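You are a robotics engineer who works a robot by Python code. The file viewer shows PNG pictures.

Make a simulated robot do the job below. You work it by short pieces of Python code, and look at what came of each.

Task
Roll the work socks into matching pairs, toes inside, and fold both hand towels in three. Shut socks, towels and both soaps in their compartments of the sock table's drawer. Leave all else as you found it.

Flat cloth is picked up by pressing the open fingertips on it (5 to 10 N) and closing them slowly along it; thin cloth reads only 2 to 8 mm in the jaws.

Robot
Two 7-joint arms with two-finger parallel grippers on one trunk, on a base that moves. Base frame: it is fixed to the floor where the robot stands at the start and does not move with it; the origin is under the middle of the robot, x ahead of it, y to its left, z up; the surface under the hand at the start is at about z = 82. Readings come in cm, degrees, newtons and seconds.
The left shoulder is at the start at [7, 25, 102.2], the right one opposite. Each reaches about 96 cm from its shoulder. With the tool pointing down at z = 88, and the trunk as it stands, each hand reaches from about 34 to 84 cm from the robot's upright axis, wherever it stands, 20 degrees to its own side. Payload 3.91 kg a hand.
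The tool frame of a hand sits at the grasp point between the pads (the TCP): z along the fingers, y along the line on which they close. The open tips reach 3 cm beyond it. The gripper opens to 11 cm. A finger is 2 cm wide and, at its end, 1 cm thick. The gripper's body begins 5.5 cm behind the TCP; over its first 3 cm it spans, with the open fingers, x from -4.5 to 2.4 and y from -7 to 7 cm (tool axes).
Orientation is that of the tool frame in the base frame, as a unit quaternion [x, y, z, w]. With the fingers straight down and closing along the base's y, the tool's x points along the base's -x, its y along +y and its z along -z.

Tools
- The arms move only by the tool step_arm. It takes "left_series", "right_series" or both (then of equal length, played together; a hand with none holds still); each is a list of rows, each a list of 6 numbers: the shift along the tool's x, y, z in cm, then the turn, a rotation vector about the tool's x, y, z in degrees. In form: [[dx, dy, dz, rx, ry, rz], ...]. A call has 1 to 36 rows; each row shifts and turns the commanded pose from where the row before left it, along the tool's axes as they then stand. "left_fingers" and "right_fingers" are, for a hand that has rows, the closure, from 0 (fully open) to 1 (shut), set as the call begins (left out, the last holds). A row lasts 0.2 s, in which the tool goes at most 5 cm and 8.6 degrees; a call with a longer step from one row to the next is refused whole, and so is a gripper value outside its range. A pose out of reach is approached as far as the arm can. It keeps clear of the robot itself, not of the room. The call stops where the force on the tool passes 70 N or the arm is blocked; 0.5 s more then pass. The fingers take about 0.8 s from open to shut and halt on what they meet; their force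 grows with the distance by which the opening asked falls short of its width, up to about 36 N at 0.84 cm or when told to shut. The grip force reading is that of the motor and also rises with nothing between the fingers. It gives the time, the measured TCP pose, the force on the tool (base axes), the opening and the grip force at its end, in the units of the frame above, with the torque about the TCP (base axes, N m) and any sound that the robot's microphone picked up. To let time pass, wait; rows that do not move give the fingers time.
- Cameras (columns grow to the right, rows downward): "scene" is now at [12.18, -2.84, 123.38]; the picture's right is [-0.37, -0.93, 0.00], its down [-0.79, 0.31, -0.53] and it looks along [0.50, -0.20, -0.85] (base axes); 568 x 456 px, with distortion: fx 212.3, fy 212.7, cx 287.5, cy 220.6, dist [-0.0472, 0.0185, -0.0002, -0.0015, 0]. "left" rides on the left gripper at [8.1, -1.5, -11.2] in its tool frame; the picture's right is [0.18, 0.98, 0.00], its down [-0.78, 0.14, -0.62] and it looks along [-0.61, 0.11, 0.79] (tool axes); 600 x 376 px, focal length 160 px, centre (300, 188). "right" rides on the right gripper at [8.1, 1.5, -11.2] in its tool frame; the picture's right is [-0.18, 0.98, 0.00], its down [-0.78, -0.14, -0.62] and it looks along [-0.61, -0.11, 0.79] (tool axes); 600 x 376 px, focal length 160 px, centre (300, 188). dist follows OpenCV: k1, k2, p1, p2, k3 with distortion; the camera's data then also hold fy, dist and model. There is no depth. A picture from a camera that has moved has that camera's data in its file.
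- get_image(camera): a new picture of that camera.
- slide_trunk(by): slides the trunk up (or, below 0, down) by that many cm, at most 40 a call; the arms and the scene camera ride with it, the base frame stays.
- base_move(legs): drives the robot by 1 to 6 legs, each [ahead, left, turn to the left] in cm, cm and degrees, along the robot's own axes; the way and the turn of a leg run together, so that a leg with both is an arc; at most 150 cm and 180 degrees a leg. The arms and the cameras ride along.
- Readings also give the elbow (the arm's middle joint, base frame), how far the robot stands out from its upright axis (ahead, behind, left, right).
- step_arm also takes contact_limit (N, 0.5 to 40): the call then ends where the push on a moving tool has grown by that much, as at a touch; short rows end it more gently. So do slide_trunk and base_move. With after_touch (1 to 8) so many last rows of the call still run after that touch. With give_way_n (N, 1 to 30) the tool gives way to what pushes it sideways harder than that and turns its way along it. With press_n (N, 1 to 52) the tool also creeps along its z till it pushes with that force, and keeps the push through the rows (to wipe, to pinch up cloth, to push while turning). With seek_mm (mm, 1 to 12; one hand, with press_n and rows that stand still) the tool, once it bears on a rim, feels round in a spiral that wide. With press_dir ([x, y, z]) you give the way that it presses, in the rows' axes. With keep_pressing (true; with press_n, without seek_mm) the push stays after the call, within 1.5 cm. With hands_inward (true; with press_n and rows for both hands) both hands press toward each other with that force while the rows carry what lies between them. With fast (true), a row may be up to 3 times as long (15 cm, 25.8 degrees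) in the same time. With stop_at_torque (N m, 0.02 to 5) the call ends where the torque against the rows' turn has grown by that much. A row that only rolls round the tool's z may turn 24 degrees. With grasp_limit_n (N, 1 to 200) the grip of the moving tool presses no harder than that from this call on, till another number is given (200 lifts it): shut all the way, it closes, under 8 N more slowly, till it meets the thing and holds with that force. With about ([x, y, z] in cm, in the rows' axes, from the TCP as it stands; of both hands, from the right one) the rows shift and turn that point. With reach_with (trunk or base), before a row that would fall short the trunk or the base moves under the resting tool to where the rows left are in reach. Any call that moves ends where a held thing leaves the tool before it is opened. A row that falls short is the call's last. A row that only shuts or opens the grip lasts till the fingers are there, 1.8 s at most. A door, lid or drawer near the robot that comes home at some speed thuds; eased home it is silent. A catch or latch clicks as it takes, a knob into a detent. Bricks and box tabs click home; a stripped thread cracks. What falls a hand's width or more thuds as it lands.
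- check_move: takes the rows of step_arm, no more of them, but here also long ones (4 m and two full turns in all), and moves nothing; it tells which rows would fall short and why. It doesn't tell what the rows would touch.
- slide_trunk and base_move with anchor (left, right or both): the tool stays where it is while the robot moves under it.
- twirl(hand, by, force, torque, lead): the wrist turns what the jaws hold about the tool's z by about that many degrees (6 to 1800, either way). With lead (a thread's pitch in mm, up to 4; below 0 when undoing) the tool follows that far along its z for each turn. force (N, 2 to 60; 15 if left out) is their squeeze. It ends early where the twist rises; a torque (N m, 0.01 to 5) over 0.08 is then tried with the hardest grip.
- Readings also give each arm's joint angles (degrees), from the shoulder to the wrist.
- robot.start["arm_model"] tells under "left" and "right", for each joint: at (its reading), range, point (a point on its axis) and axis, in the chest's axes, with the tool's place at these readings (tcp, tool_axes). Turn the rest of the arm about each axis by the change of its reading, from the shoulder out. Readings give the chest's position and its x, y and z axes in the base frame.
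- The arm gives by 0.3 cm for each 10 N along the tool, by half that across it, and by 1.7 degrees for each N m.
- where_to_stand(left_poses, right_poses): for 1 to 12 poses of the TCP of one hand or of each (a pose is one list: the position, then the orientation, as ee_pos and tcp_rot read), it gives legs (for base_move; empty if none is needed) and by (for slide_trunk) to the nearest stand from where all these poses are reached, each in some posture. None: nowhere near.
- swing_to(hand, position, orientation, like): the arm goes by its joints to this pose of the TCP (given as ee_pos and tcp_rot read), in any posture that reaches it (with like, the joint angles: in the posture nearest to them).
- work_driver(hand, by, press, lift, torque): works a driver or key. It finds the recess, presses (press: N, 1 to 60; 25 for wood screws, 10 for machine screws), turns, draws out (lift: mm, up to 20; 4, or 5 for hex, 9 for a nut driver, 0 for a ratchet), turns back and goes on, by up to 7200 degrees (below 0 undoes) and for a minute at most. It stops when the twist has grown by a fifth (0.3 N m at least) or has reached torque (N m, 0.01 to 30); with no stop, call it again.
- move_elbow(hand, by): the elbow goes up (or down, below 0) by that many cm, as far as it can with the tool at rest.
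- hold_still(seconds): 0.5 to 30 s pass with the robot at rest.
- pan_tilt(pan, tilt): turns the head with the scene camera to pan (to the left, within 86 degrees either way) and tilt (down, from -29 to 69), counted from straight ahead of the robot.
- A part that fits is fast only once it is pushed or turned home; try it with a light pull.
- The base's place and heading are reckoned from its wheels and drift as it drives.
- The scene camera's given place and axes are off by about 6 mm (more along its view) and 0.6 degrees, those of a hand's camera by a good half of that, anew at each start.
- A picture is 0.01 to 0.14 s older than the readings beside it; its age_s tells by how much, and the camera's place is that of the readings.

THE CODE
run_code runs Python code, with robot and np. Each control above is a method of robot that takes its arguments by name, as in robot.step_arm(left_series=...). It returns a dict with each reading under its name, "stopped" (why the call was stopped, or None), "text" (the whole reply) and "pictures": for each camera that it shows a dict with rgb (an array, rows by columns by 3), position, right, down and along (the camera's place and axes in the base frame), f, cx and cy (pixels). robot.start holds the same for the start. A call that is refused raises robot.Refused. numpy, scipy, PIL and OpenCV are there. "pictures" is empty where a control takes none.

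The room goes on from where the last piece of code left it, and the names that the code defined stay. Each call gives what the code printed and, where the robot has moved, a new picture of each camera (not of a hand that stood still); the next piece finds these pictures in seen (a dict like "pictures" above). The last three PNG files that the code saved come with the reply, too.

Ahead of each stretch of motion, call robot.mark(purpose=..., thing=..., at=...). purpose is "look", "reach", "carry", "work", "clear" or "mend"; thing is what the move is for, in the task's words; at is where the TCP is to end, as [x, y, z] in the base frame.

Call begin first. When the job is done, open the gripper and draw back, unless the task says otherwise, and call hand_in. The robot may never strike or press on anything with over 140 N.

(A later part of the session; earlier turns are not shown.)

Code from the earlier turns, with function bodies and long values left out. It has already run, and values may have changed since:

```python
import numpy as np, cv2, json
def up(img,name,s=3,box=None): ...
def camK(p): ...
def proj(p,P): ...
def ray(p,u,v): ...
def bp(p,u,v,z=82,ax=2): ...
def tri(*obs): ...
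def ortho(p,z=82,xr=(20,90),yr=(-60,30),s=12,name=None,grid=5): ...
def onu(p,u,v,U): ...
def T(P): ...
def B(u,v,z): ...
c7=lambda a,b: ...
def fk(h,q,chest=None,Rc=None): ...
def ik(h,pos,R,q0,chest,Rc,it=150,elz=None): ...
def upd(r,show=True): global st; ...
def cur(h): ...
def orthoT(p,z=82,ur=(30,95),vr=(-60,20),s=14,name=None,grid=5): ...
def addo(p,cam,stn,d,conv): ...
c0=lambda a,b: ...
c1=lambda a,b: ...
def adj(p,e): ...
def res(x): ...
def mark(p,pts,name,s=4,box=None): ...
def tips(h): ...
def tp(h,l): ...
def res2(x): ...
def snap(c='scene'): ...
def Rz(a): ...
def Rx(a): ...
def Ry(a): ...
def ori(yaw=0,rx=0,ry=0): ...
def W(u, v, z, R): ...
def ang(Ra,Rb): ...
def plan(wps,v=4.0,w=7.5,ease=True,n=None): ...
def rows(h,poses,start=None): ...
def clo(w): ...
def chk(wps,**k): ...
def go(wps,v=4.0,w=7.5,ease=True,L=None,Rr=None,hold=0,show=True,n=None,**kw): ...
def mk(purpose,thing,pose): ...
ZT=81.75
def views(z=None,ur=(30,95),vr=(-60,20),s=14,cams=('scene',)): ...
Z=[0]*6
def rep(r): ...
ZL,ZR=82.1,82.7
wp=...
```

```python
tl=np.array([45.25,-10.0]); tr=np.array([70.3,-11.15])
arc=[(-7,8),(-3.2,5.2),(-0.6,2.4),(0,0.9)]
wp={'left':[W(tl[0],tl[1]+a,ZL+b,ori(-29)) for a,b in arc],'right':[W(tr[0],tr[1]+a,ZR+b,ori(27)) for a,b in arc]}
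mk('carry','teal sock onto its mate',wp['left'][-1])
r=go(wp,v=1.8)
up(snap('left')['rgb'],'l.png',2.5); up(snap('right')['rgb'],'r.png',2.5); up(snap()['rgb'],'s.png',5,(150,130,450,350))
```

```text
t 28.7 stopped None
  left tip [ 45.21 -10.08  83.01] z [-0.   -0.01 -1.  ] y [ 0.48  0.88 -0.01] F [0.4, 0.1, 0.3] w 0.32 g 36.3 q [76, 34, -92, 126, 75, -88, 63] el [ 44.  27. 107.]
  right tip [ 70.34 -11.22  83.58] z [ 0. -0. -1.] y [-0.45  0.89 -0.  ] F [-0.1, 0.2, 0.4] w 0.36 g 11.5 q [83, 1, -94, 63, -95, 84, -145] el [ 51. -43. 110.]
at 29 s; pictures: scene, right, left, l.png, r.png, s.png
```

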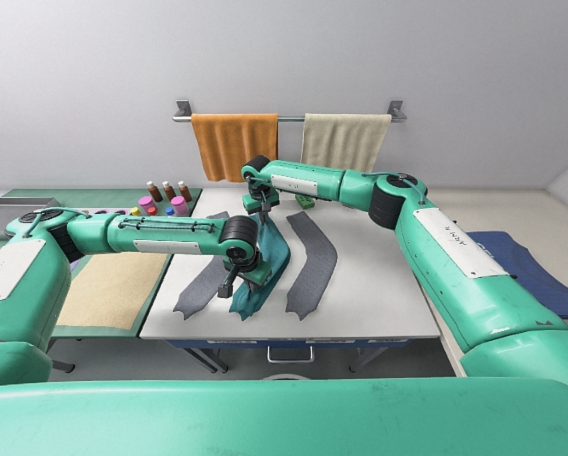

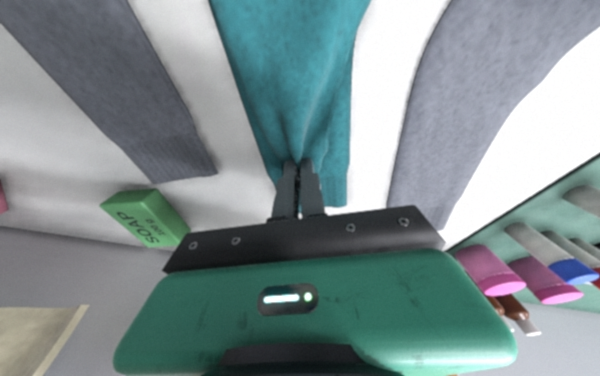

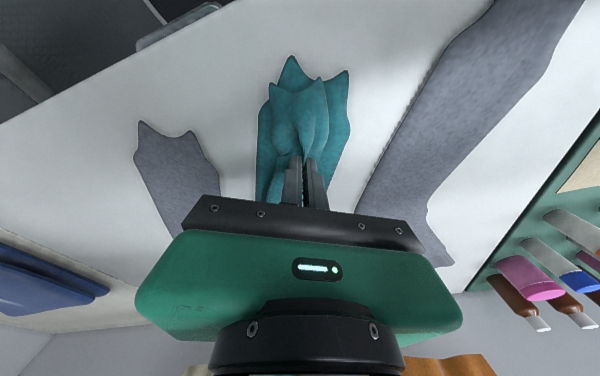

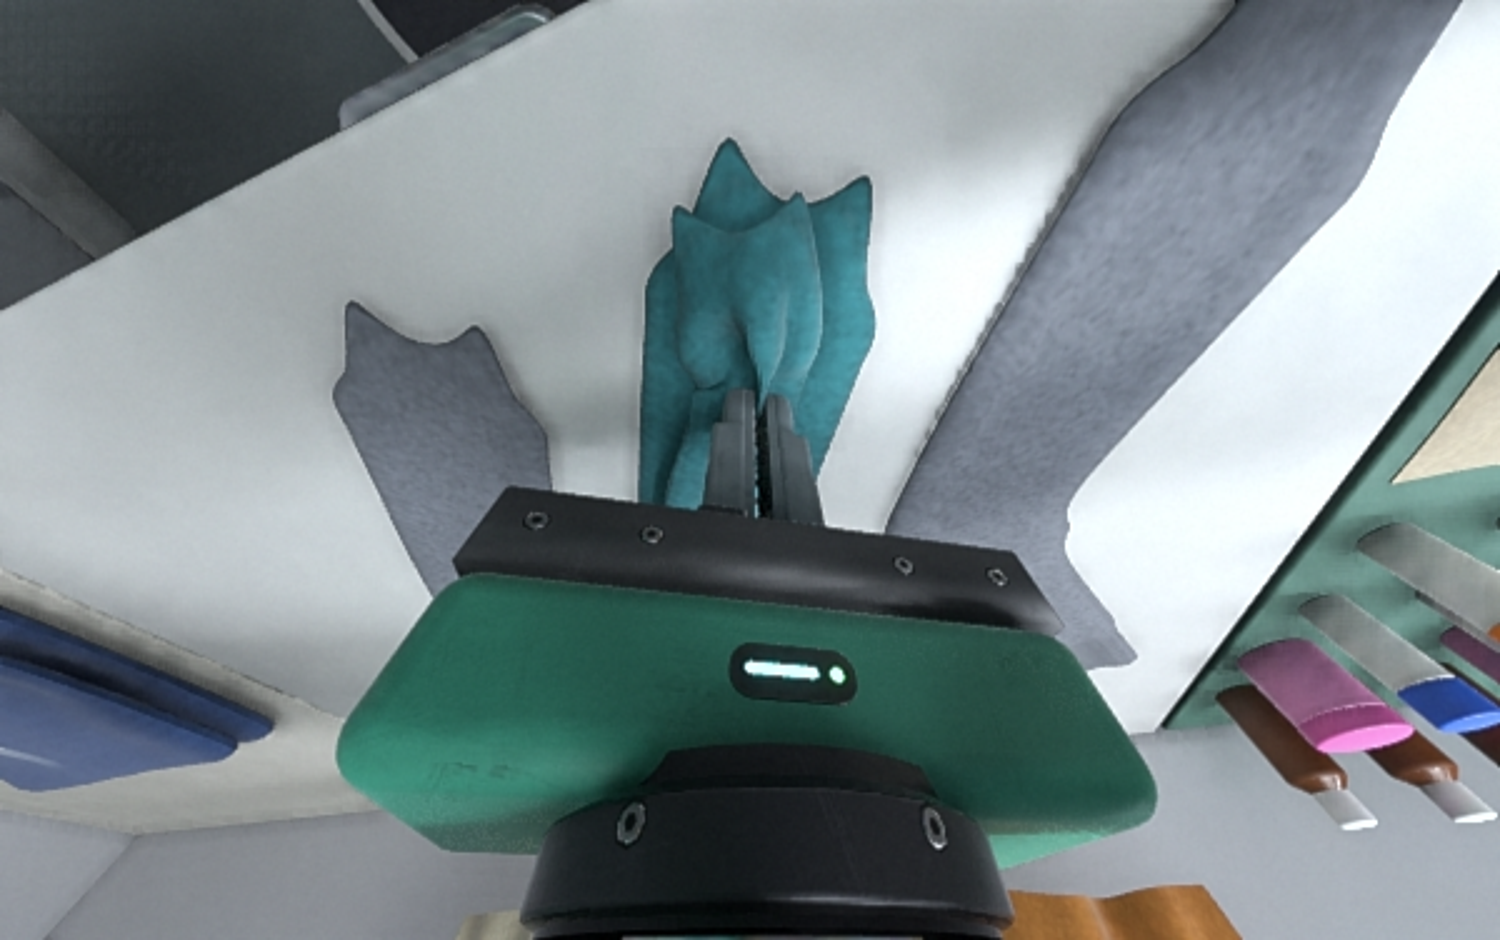

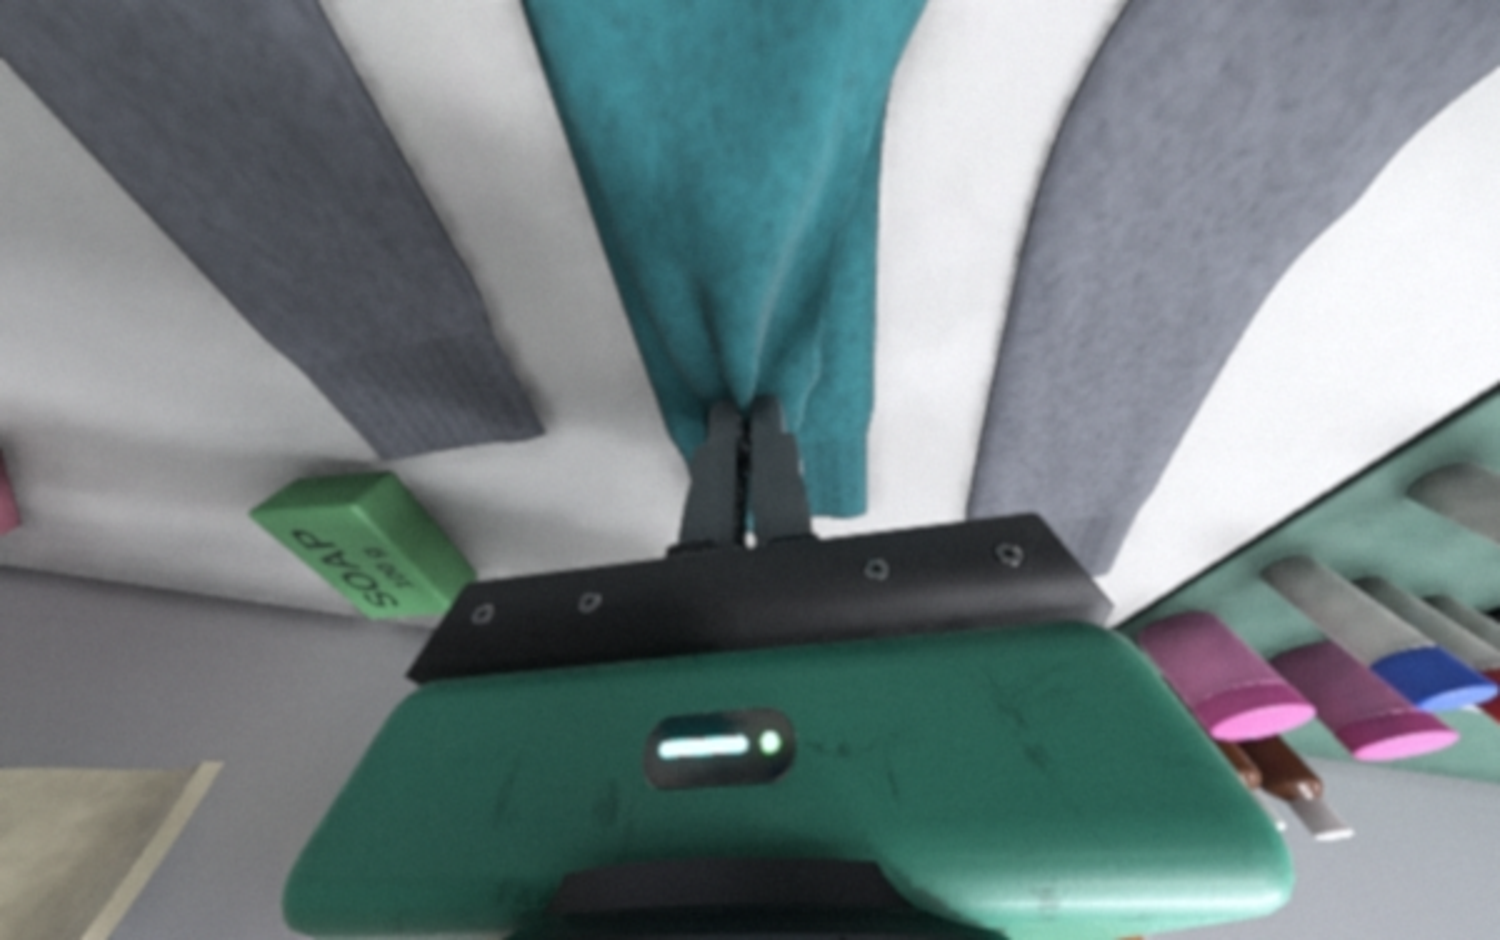

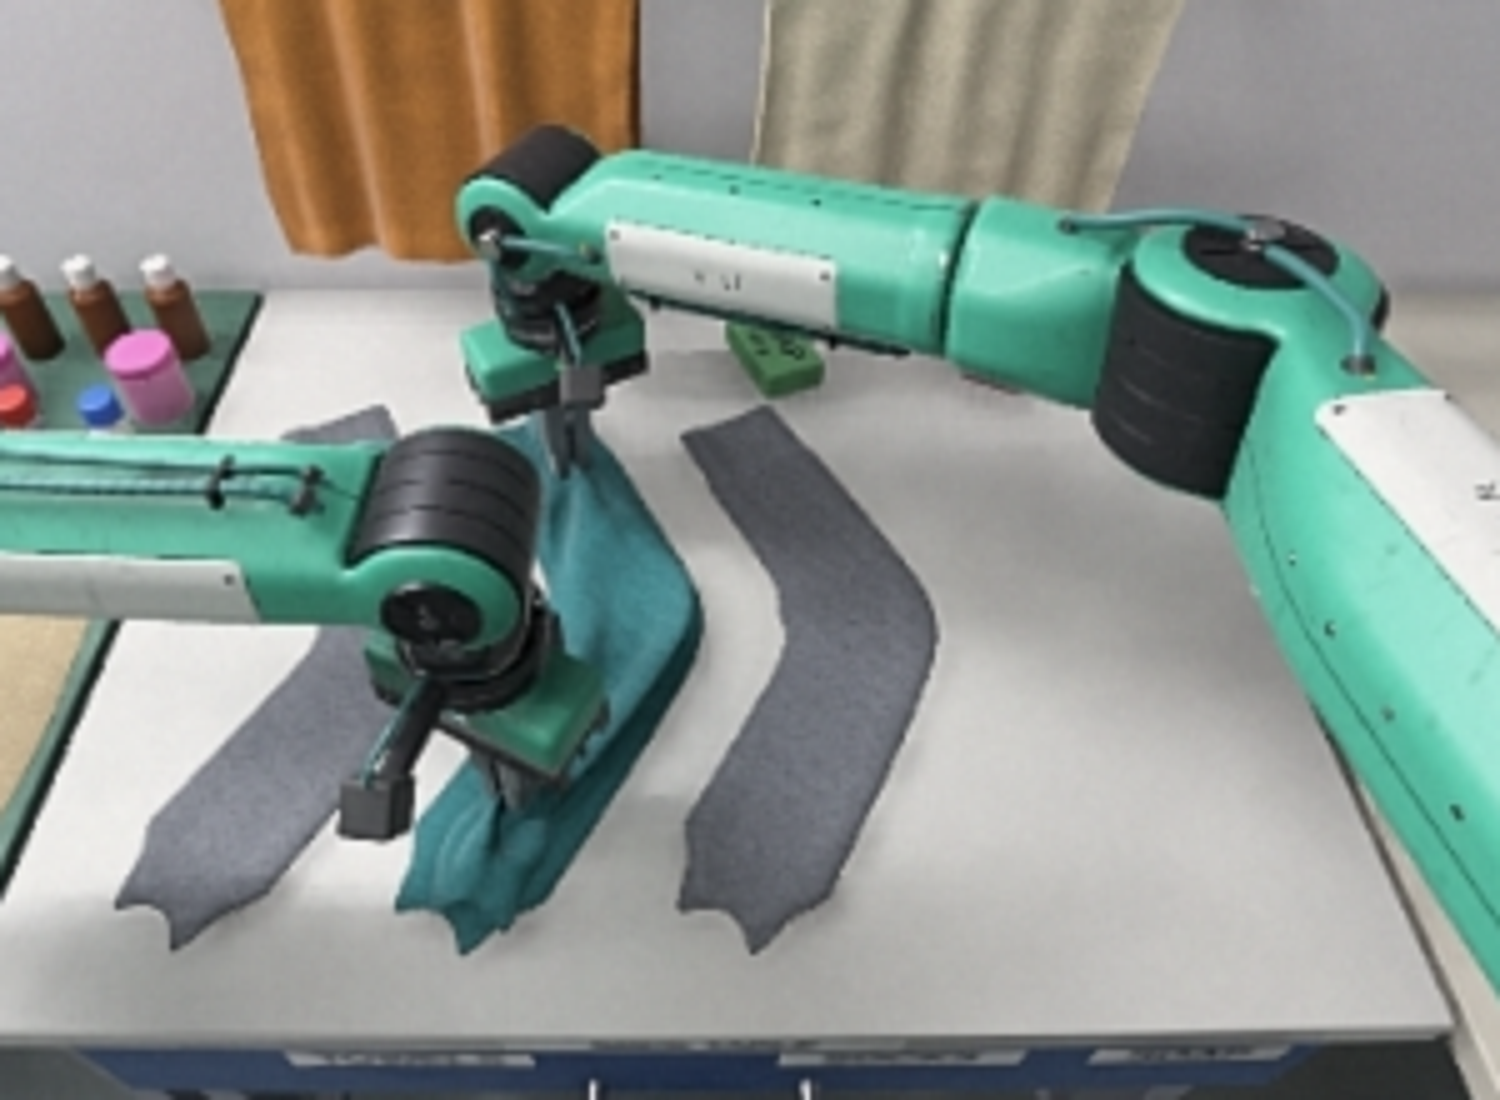

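```python
mk('clear','teal socks',W(tl[0],tl[1],ZL+0.3,ori(-29)))
r=upd(robot.step_arm(left_series=[[0,0,0.5,0,0,0]],right_series=[[0,0,0.5,0,0,0]]))
r=upd(robot.step_arm(left_series=[Z]*2,right_series=[Z]*2,left_fingers=clo(4.6),right_fingers=clo(4.6)))
up(snap('left')['rgb'],'l.png',4,(180,30,440,240)); up(snap('right')['rgb'],'r.png',4,(180,30,440,240))
```

```text
t 29.4 stopped None
  left tip [ 45.19 -10.13  82.53] z [-0.   -0.01 -1.  ] y [ 0.48  0.88 -0.01] F [0.0, 0.3, 1.9] w 0.32 g 36.1 q [76, 34, -93, 126, 74, -88, 63] el [ 44.  27. 106.]
  right tip [ 70.35 -11.2   83.16] z [ 0. -0. -1.] y [-0.45  0.89 -0.  ] F [-0.2, 0.1, 2.5] w 0.36 g 12.0 q [83, 1, -94, 62, -95, 83, -145] el [ 51. -43. 110.]
t 30.1 stopped None
  left tip [ 45.17 -10.17  82.52] z [-0.  0. -1.] y [ 0.48  0.88 -0.  ] F [0.0, 0.2, 1.3] w 4.58 g 0.0 q [76, 34, -93, 126, 74, -88, 63] el [ 44.  27. 106.]
  right tip [ 70.35 -11.24  83.13] z [ 0.  0. -1.] y [-0.45  0.89  0.  ] F [0.2, -0.5, 2.6] w 4.56 g 0.0 q [83, 1, -94, 62, -95, 83, -145] el [ 51. -43. 110.]
at 30 s; pictures: scene, right, left, l.png, r.png
```

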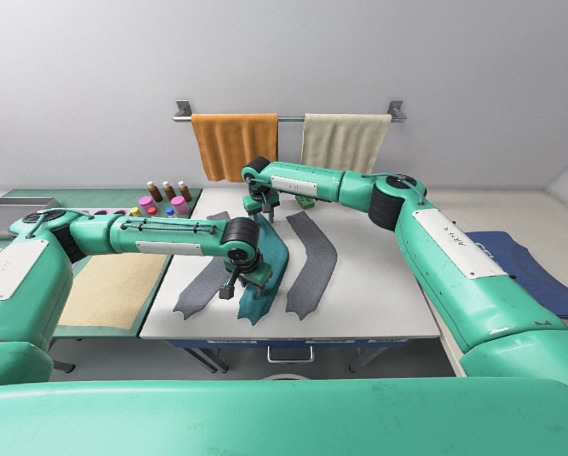

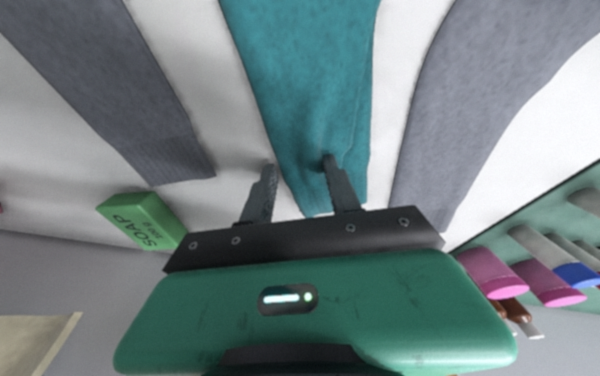

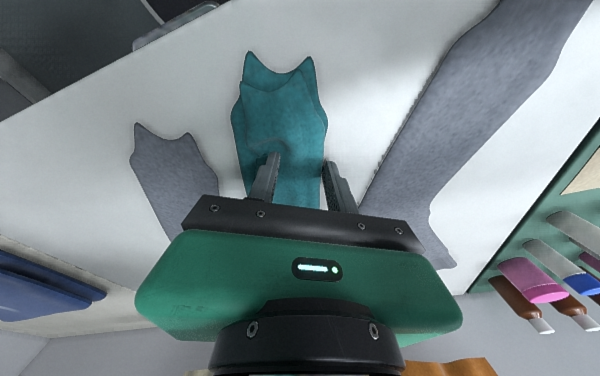

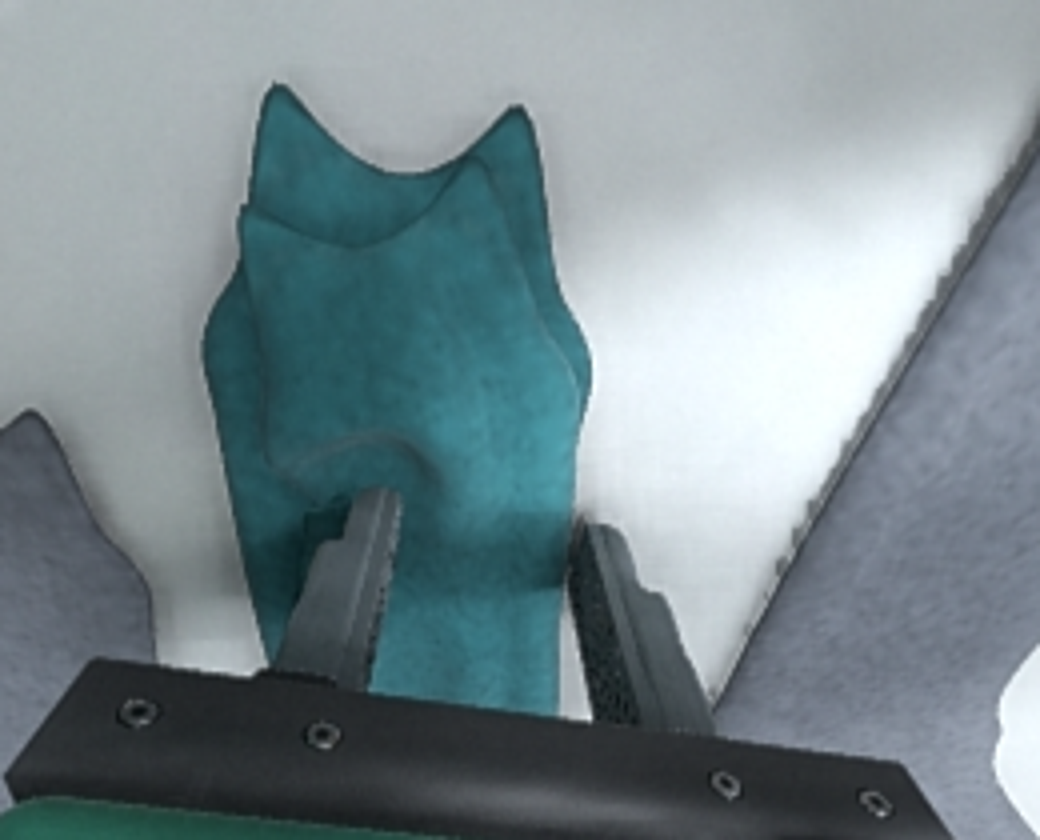

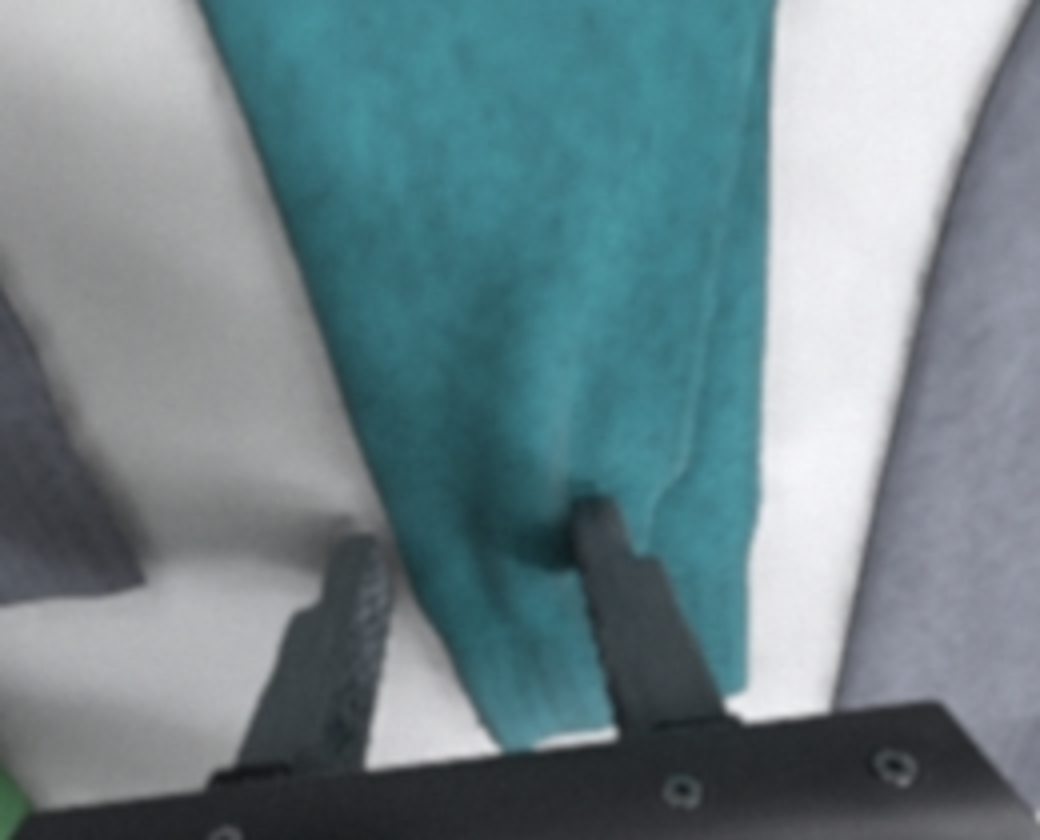

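```python
wp={'left':[W(45.2,-10.4,ZL+3,ori(-29)),W(45.2,-17,ZL+4.5,ori(-29)),W(45.2,-25.05,ZL+1.5,ori(-29))],'right':[W(70.3,-11.5,ZR+3,ori(27)),W(70.2,-18,ZR+4.5,ori(27)),W(70.1,-26.2,ZR+1.5,ori(27))]}
mk('reach','right grey sock',wp['left'][-1])
r=go(wp,v=3.2)
V=views(cams=('left','right'),ur=(32,82),vr=(-40,15),s=16)
tl=np.array([45.3,4.95]); tr=np.array([70.3,3.9])
def carry(tl,tr,t=0):
    arc=[(-29.6,5,0),(-24,11,0),(-12,11.5,.5),(-7,8,.8),(-3.2,5.2,1),(-0.6,2.4,1),(0,1.0,1)]
    return {'left':[W(tl[0],tl[1]+a,ZL+b,ori(-29)) for a,b,c in arc],'right':[W(tr[0],tr[1]+a,ZR+b,ori(27,0,t*c)) for a,b,c in arc]}
for t in (0,-10): chk(carry(tl,tr,t)); print(T(ori(27,0,t)[:,2]))
```

```text
t 32.7 stopped None
  left tip [ 45.15 -25.05  83.62] z [ 0.01 -0.   -1.  ] y [ 0.49  0.87 -0.  ] F [-0.1, -0.2, 0.2] w 4.6 g 0.1 q [78, 11, -92, 112, 77, -91, 72] el [ 50.  12. 106.]
  right tip [ 70.01 -26.31  84.15] z [ 0. -0. -1.] y [-0.45  0.89 -0.  ] F [0.3, 0.1, 0.1] w 4.58 g 0.0 q [84, 22, -93, 80, -94, 84, -148] el [ 49. -57. 110.]
12 rows: right hand would fall short: row 11, 12 (row 11: joint 2 at its end (1 is at the shoulder); short by 0.9 cm and 0.0 degrees; no clear posture reaches the last pose from here; it does with the base 10.0 cm ahead and 0.0 to the left; it does with the tool turned by [29.0, -7.0, 0.0] degrees about the base axes; with reach_with the robot looks for a place from which the rows are in reach)
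[ 0.  0. -1.]
12 rows: every row is in reach
[ 0.15472166  0.07883462 -0.98480775]
at 33 s; pictures: scene, right, left, o_left.png, o_right.png
```

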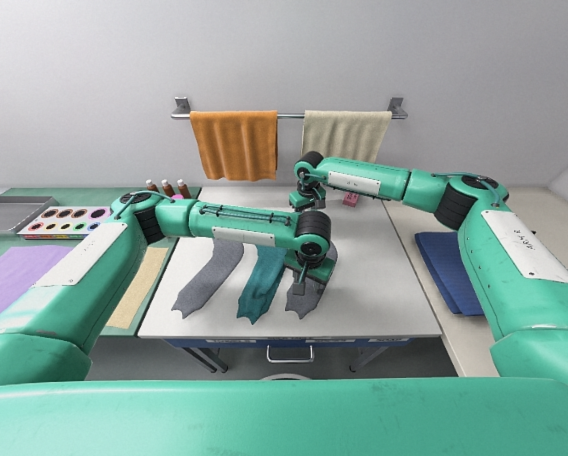

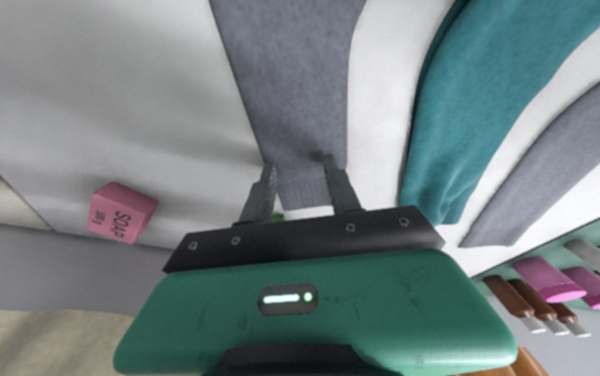

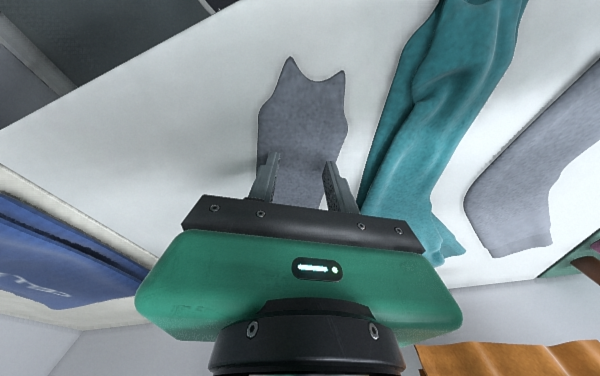

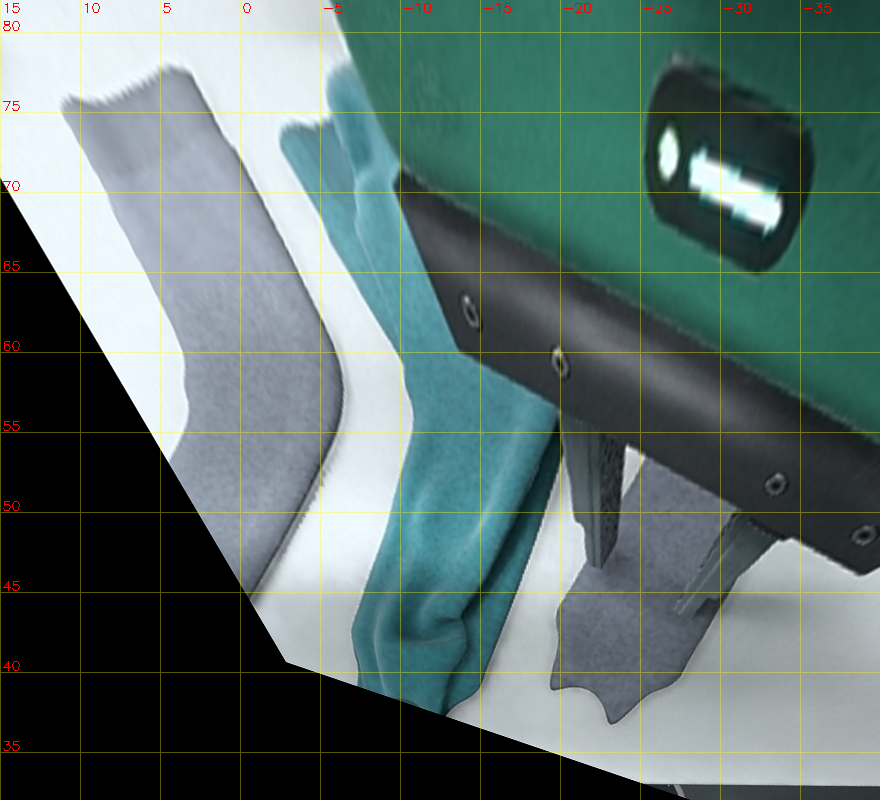

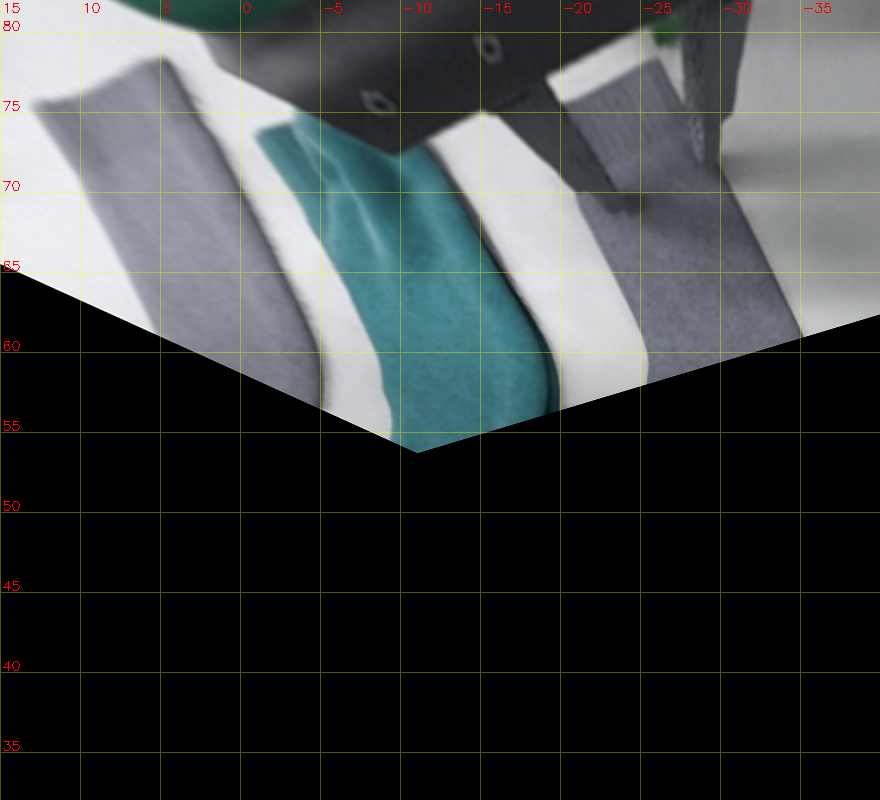

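```python
mk('work','pinch up the grey sock',W(45.2,-25.05,ZL,ori(-29)))
dn=[[0,0,0.9,0,0,0],[0,0,0.45,0,0,0]]
r=upd(robot.step_arm(left_series=dn,right_series=dn,left_fingers=clo(3.4),right_fingers=clo(3.4)))
r=upd(robot.step_arm(left_series=[Z]*2,right_series=[Z]*2,press_n=7))
for w in (1.9,0):
    r=upd(robot.step_arm(left_series=[Z]*2,right_series=[Z]*2,left_fingers=clo(w),right_fingers=clo(w),press_n=7))
```

```text
t 34.0 stopped None
  left tip [ 45.2  -24.99  82.3 ] z [ 0. -0. -1.] y [0.49 0.87 0.  ] F [-0.2, -0.4, 0.4] w 3.38 g 0.0 q [77, 11, -92, 111, 76, -90, 71] el [ 50.  12. 105.]
  right tip [ 70.02 -26.22  82.81] z [ 0. -0. -1.] y [-0.45  0.89 -0.  ] F [0.2, -0.2, 1.7] w 3.36 g 0.0 q [84, 21, -94, 79, -95, 83, -148] el [ 49. -56. 110.]
t 34.8 stopped None
  left tip [ 45.18 -25.02  82.14] z [ 0.01 -0.   -1.  ] y [ 0.49  0.87 -0.  ] F [0.1, 1.2, 7.3] w 3.38 g 0.1 q [76, 11, -93, 111, 75, -90, 71] el [ 50.  12. 105.]
  right tip [ 70.03 -26.23  82.77] z [ 0.  0. -1.] y [-0.45  0.89 -0.  ] F [0.1, -0.7, 5.5] w 3.36 g 0.0 q [83, 21, -94, 79, -95, 83, -148] el [ 49. -56. 110.]
t 35.9 stopped None
  left tip [ 45.15 -25.01  82.14] z [ 0.01 -0.   -1.  ] y [ 0.49  0.87 -0.  ] F [0.2, 0.5, 6.4] w 1.82 g 1.0 q [76, 11, -93, 111, 75, -90, 71] el [ 50.  12. 105.]
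  right tip [ 70.01 -26.15  82.72] z [ 0. -0. -1.] y [-0.45  0.89 -0.  ] F [-0.5, -0.8, 8.7] w 1.81 g 0.0 q [84, 21, -94, 79, -95, 83, -148] el [ 49. -56. 110.]
t 37.1 stopped None
  left tip [ 45.13 -25.02  82.17] z [ 0.01 -0.01 -1.  ] y [ 0.49  0.87 -0.  ] F [1.0, -0.3, 7.0] w 0.32 g 35.6 q [76, 11, -93, 112, 75, -90, 71] el [ 50.  12. 105.]
  right tip [ 70.   -26.14  82.73] z [ 0.  0. -1.] y [-0.45  0.89 -0.  ] F [-0.2, -0.1, 7.5] w 0.42 g 22.3 q [83, 21, -94, 79, -95, 83, -148] el [ 49. -56. 110.]
at 37 s; pictures: scene, right, left
```

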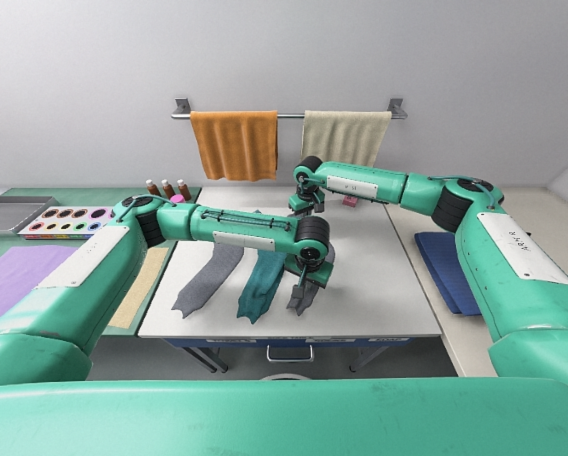

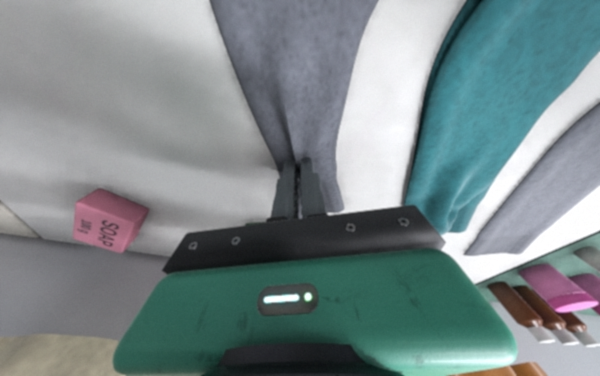

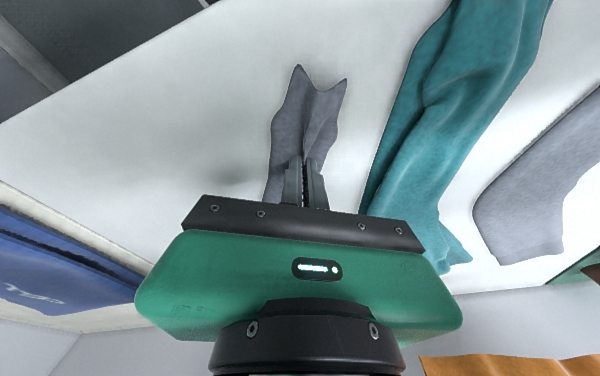

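```python
fd=np.array([np.cos(np.radians(-29)),np.sin(np.radians(-29))]); ld=np.array([np.cos(np.radians(27)),np.sin(np.radians(27))])
arc=[(-29.6,5,0,0),(-24,11.5,0.2,0.3),(-12,12,.6,0.8),(-7,8,1,0.8),(-3.2,5.2,1,0.8),(-0.6,2.6,1,0.8),(0,1.1,1,0)]
wp={'left':[W(*(tl+[0,a]-e*fd),ZL+b,ori(-29,0,10*c)) for a,b,c,e in arc],'right':[W(*(tr+[0,a]+0.5*e*ld),ZR+b,ori(27,0,-12*c)) for a,b,c,e in arc]}
mk('carry','grey sock onto its mate',wp['left'][-1])
r=go(wp,v=2.2)
up(snap('left')['rgb'],'l.png',2.5); up(snap('right')['rgb'],'r.png',2.5); up(snap()['rgb'],'s.png',5,(100,130,400,350))
```

```text
t 42.7 stopped None
  left tip [45.28  4.99 82.93] z [-0.16  0.09 -0.98] y [0.48 0.87 0.  ] F [-0.1, 0.0, 0.3] w 0.32 g 36.6 q [74, 54, -87, 126, 83, -95, 43] el [ 35.  37. 107.]
  right tip [70.32  3.88 83.35] z [ 0.18  0.09 -0.98] y [-0.45  0.89 -0.  ] F [-0.3, 0.2, 1.2] w 0.4 g 22.7 q [83, -16, -95, 48, -101, 74, -140] el [ 49. -31. 109.]
at 43 s; pictures: scene, right, left, l.png, r.png, s.png
```

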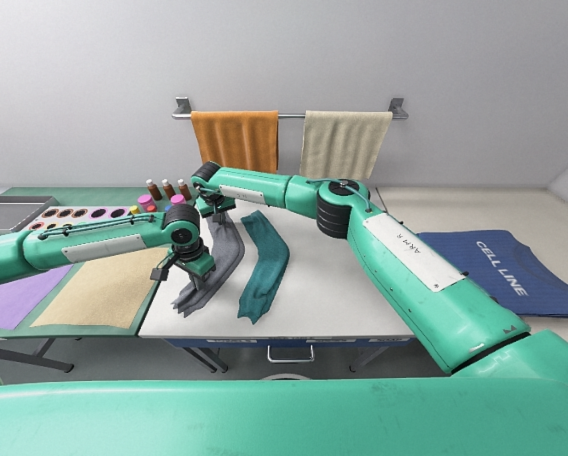

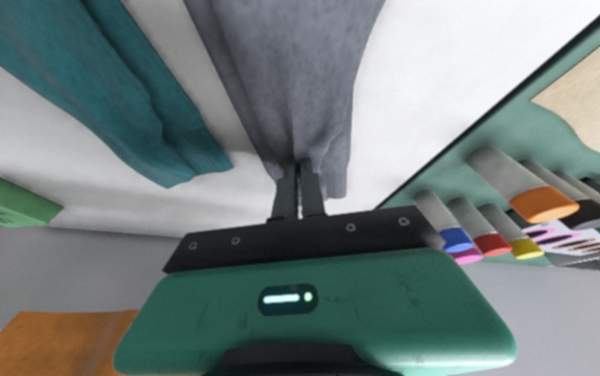

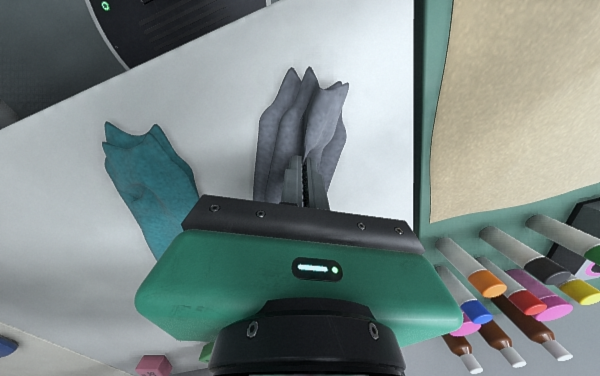

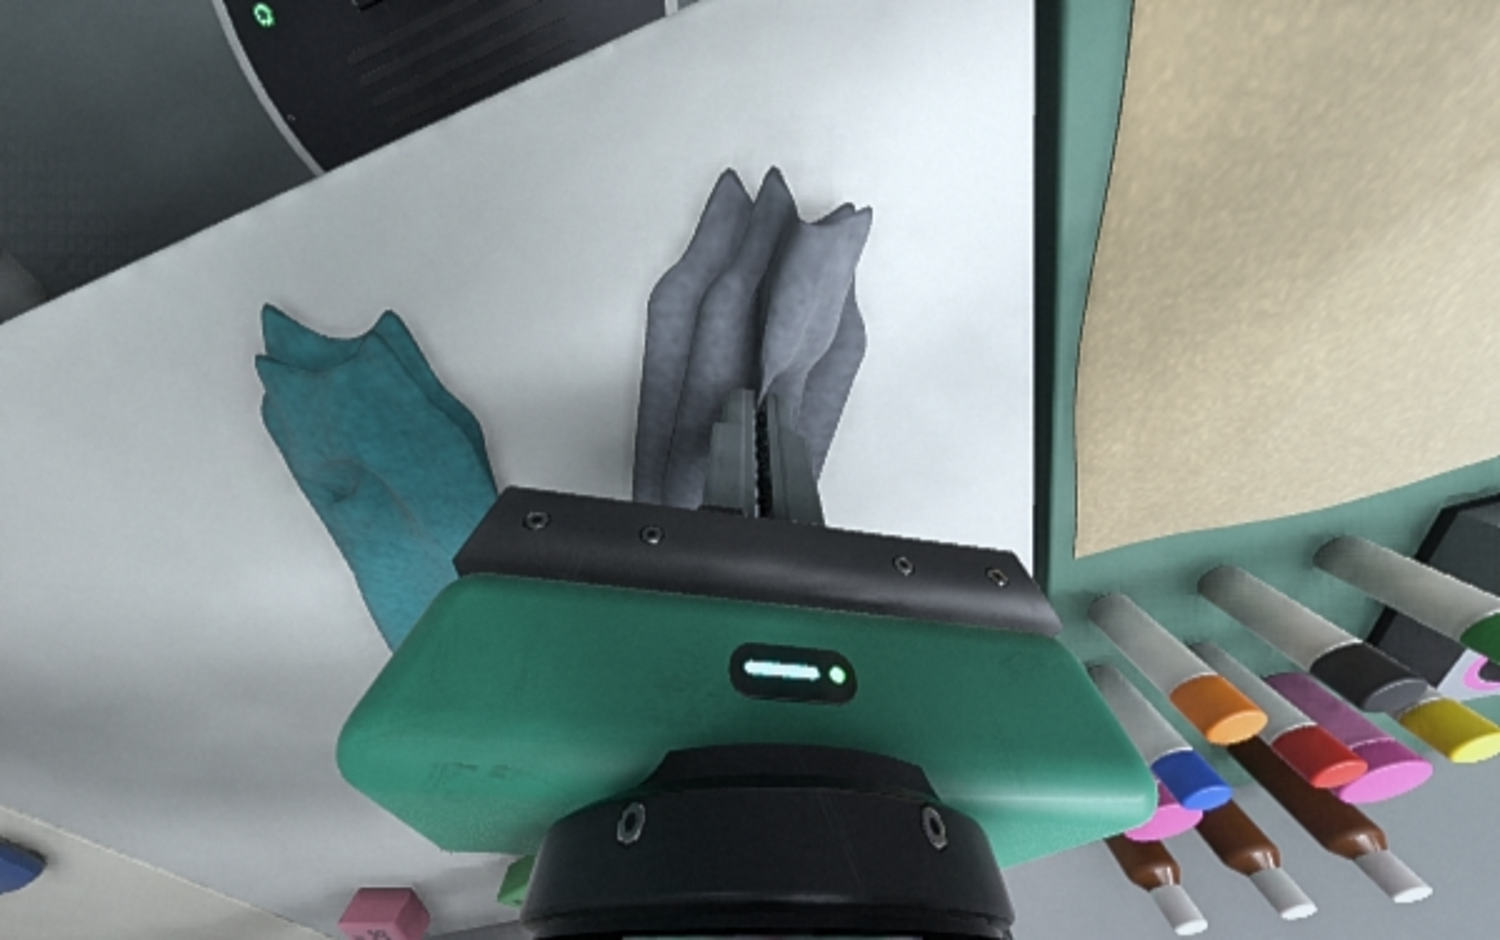

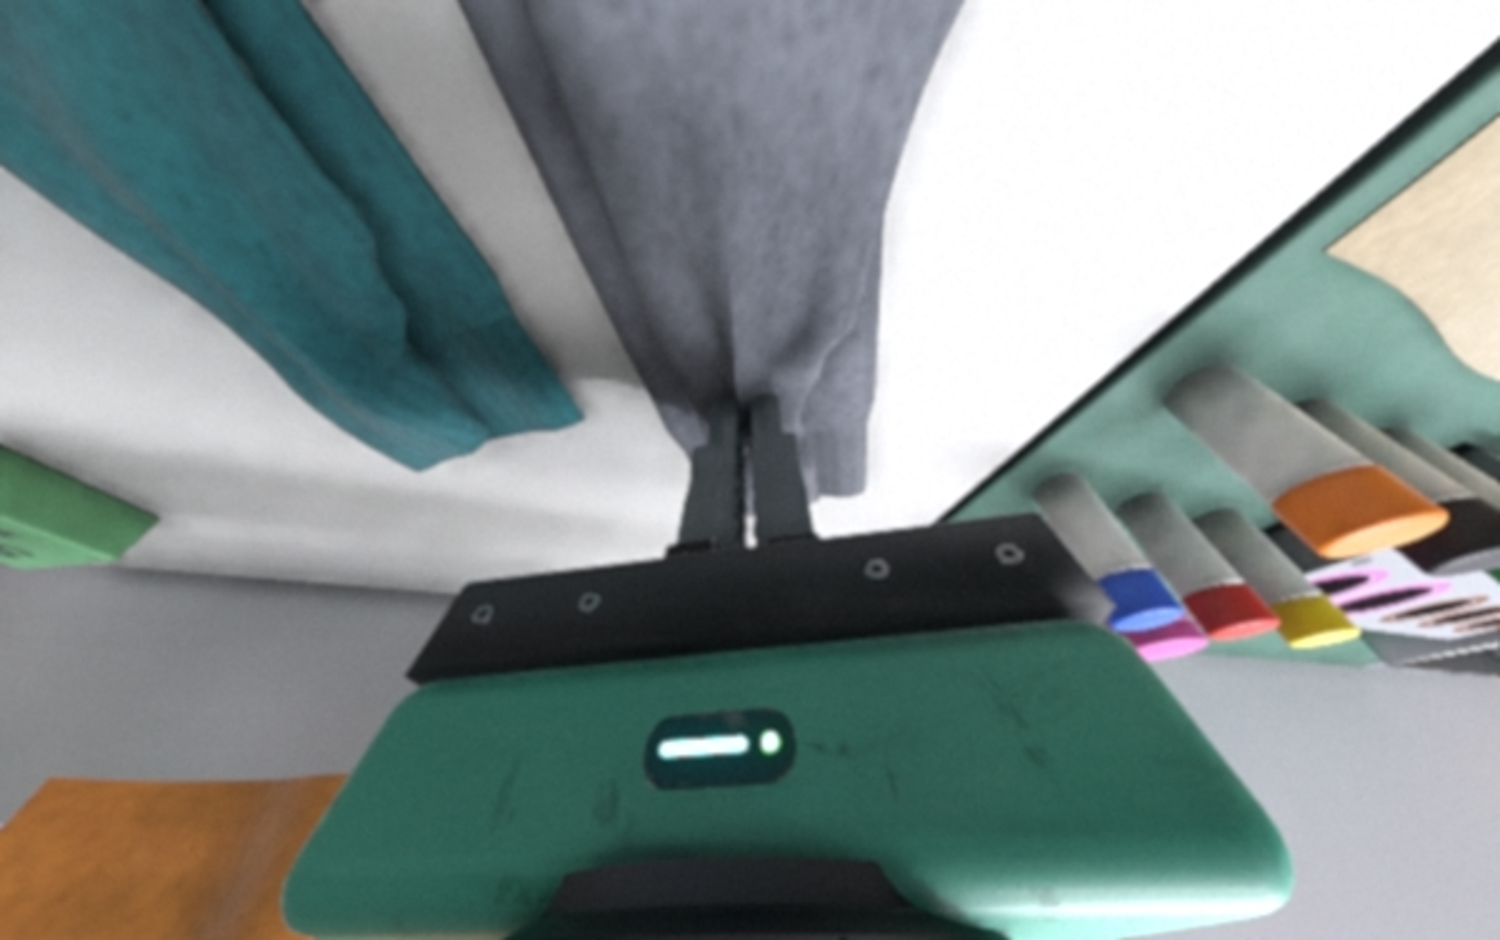

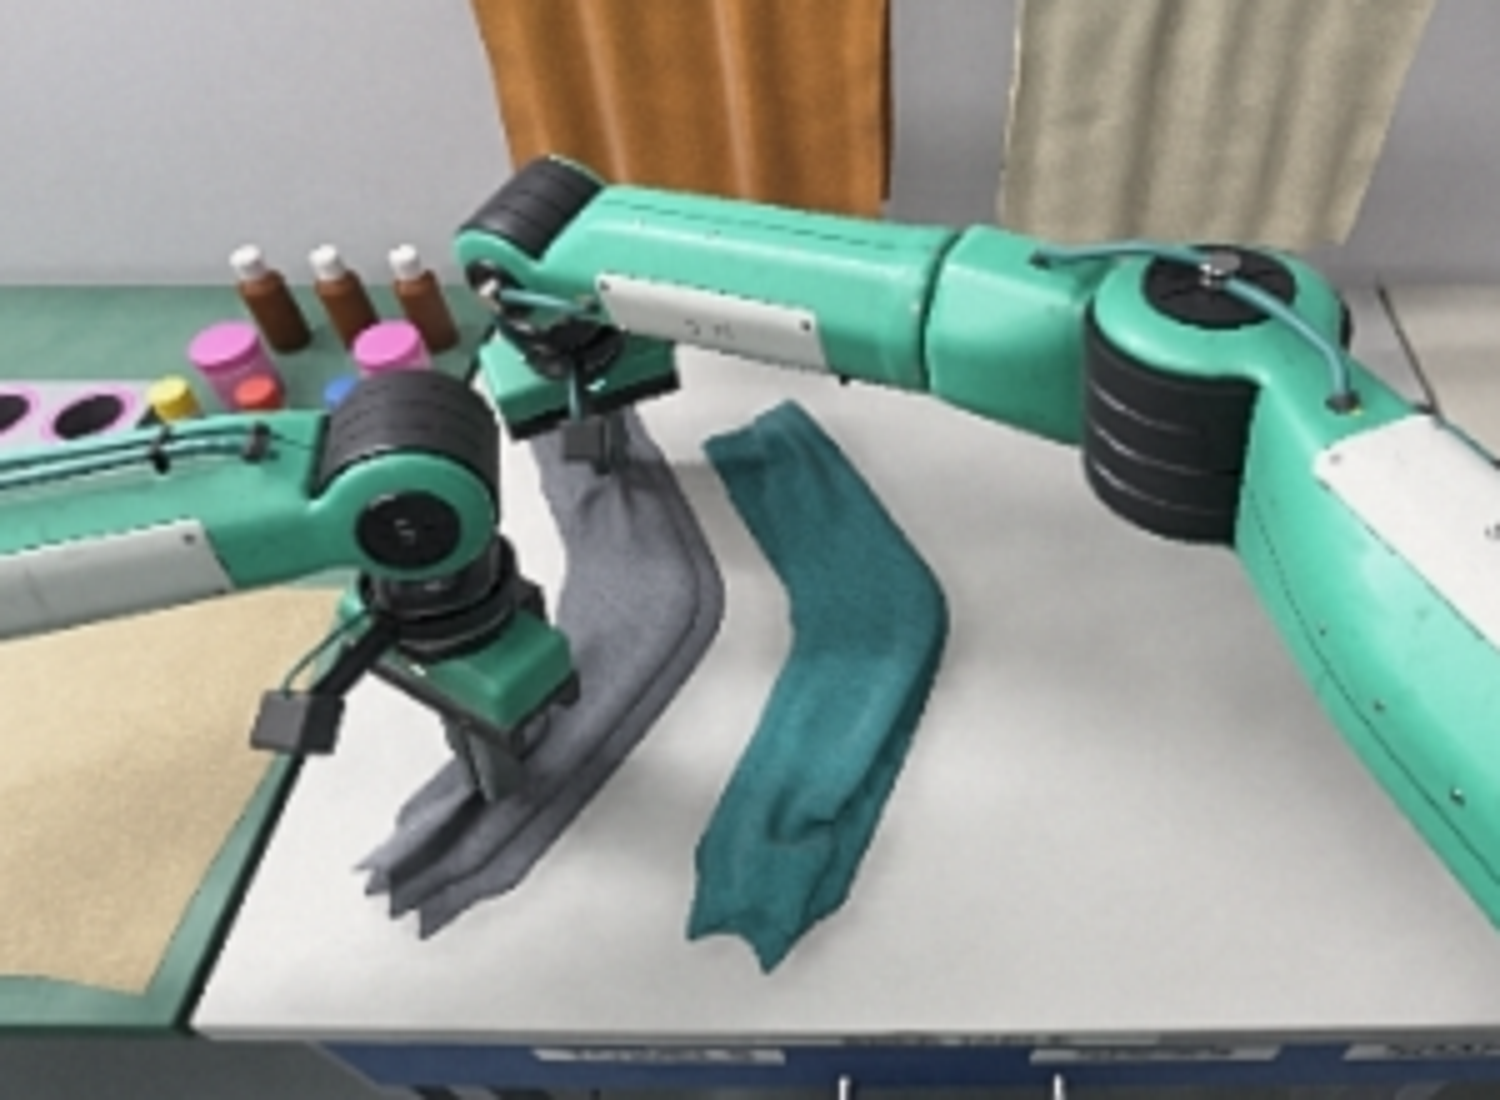

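```python
def RP(o,h,s,z,th,side=0):
    hd=np.array([np.cos(np.radians(h)),np.sin(np.radians(h))]); lf=np.array([-hd[1],hd[0]])
    p=np.array(o)+s*hd+side*lf
    return W(p[0],p[1],z,ori(h-90,th))
def chk(wps,**k):
    pl=plan(wps,**k); n=len(next(iter(pl.values())))
    if n>36: pl={h:[l[i] for i in np.unique(np.linspace(0,n-1,36).round().astype(int))] for h,l in pl.items()}
    r=robot.check_move(**{h+'_series':rows(h,pl[h]) for h in pl}); print(n,'rows:',r['text']); return r
sc=snap(); orthoT(sc,ZT+0.6,(30,82),(-30,15),18,'o.png')
lf=snap('left'); orthoT(lf,ZT+0.6,(30,55),(-25,15),24,'o2.png')
park=W(50,14,ZL+12,ori(-29))
o=(38.5,-11.5);h=-17
seq=[W(70,3,ZR+5,ori(27,0,-10)),W(55,-16,ZR+7,ori(-40)),RP(o,h,1.4,ZR+1,0),RP(o,h,6,ZR+2.5,58),RP(o,h,5,ZR+6,0),RP(o,h,5,ZR+2,-45),RP(o,h,10,ZR+2.5,60)]
chk({'right':seq,'left':[W(45.3,5,ZL+5,ori(-29,0,10))]+[park]*6})
seq=[W(70,3,ZR+5,ori(27,0,-10)),W(55,-16,ZR+7,ori(-40)),RP((50,-14),30,0,ZR+2,-50),RP((50,-14),30,0,ZR+3,62)]
chk({'right':seq,'left':[W(45.3,5,ZL+5,ori(-29,0,10))]+[park]*3});
```

```text
62 rows: every row is in reach
37 rows: every row is in reach
at 43 s; pictures: scene, o.png, o2.png
```

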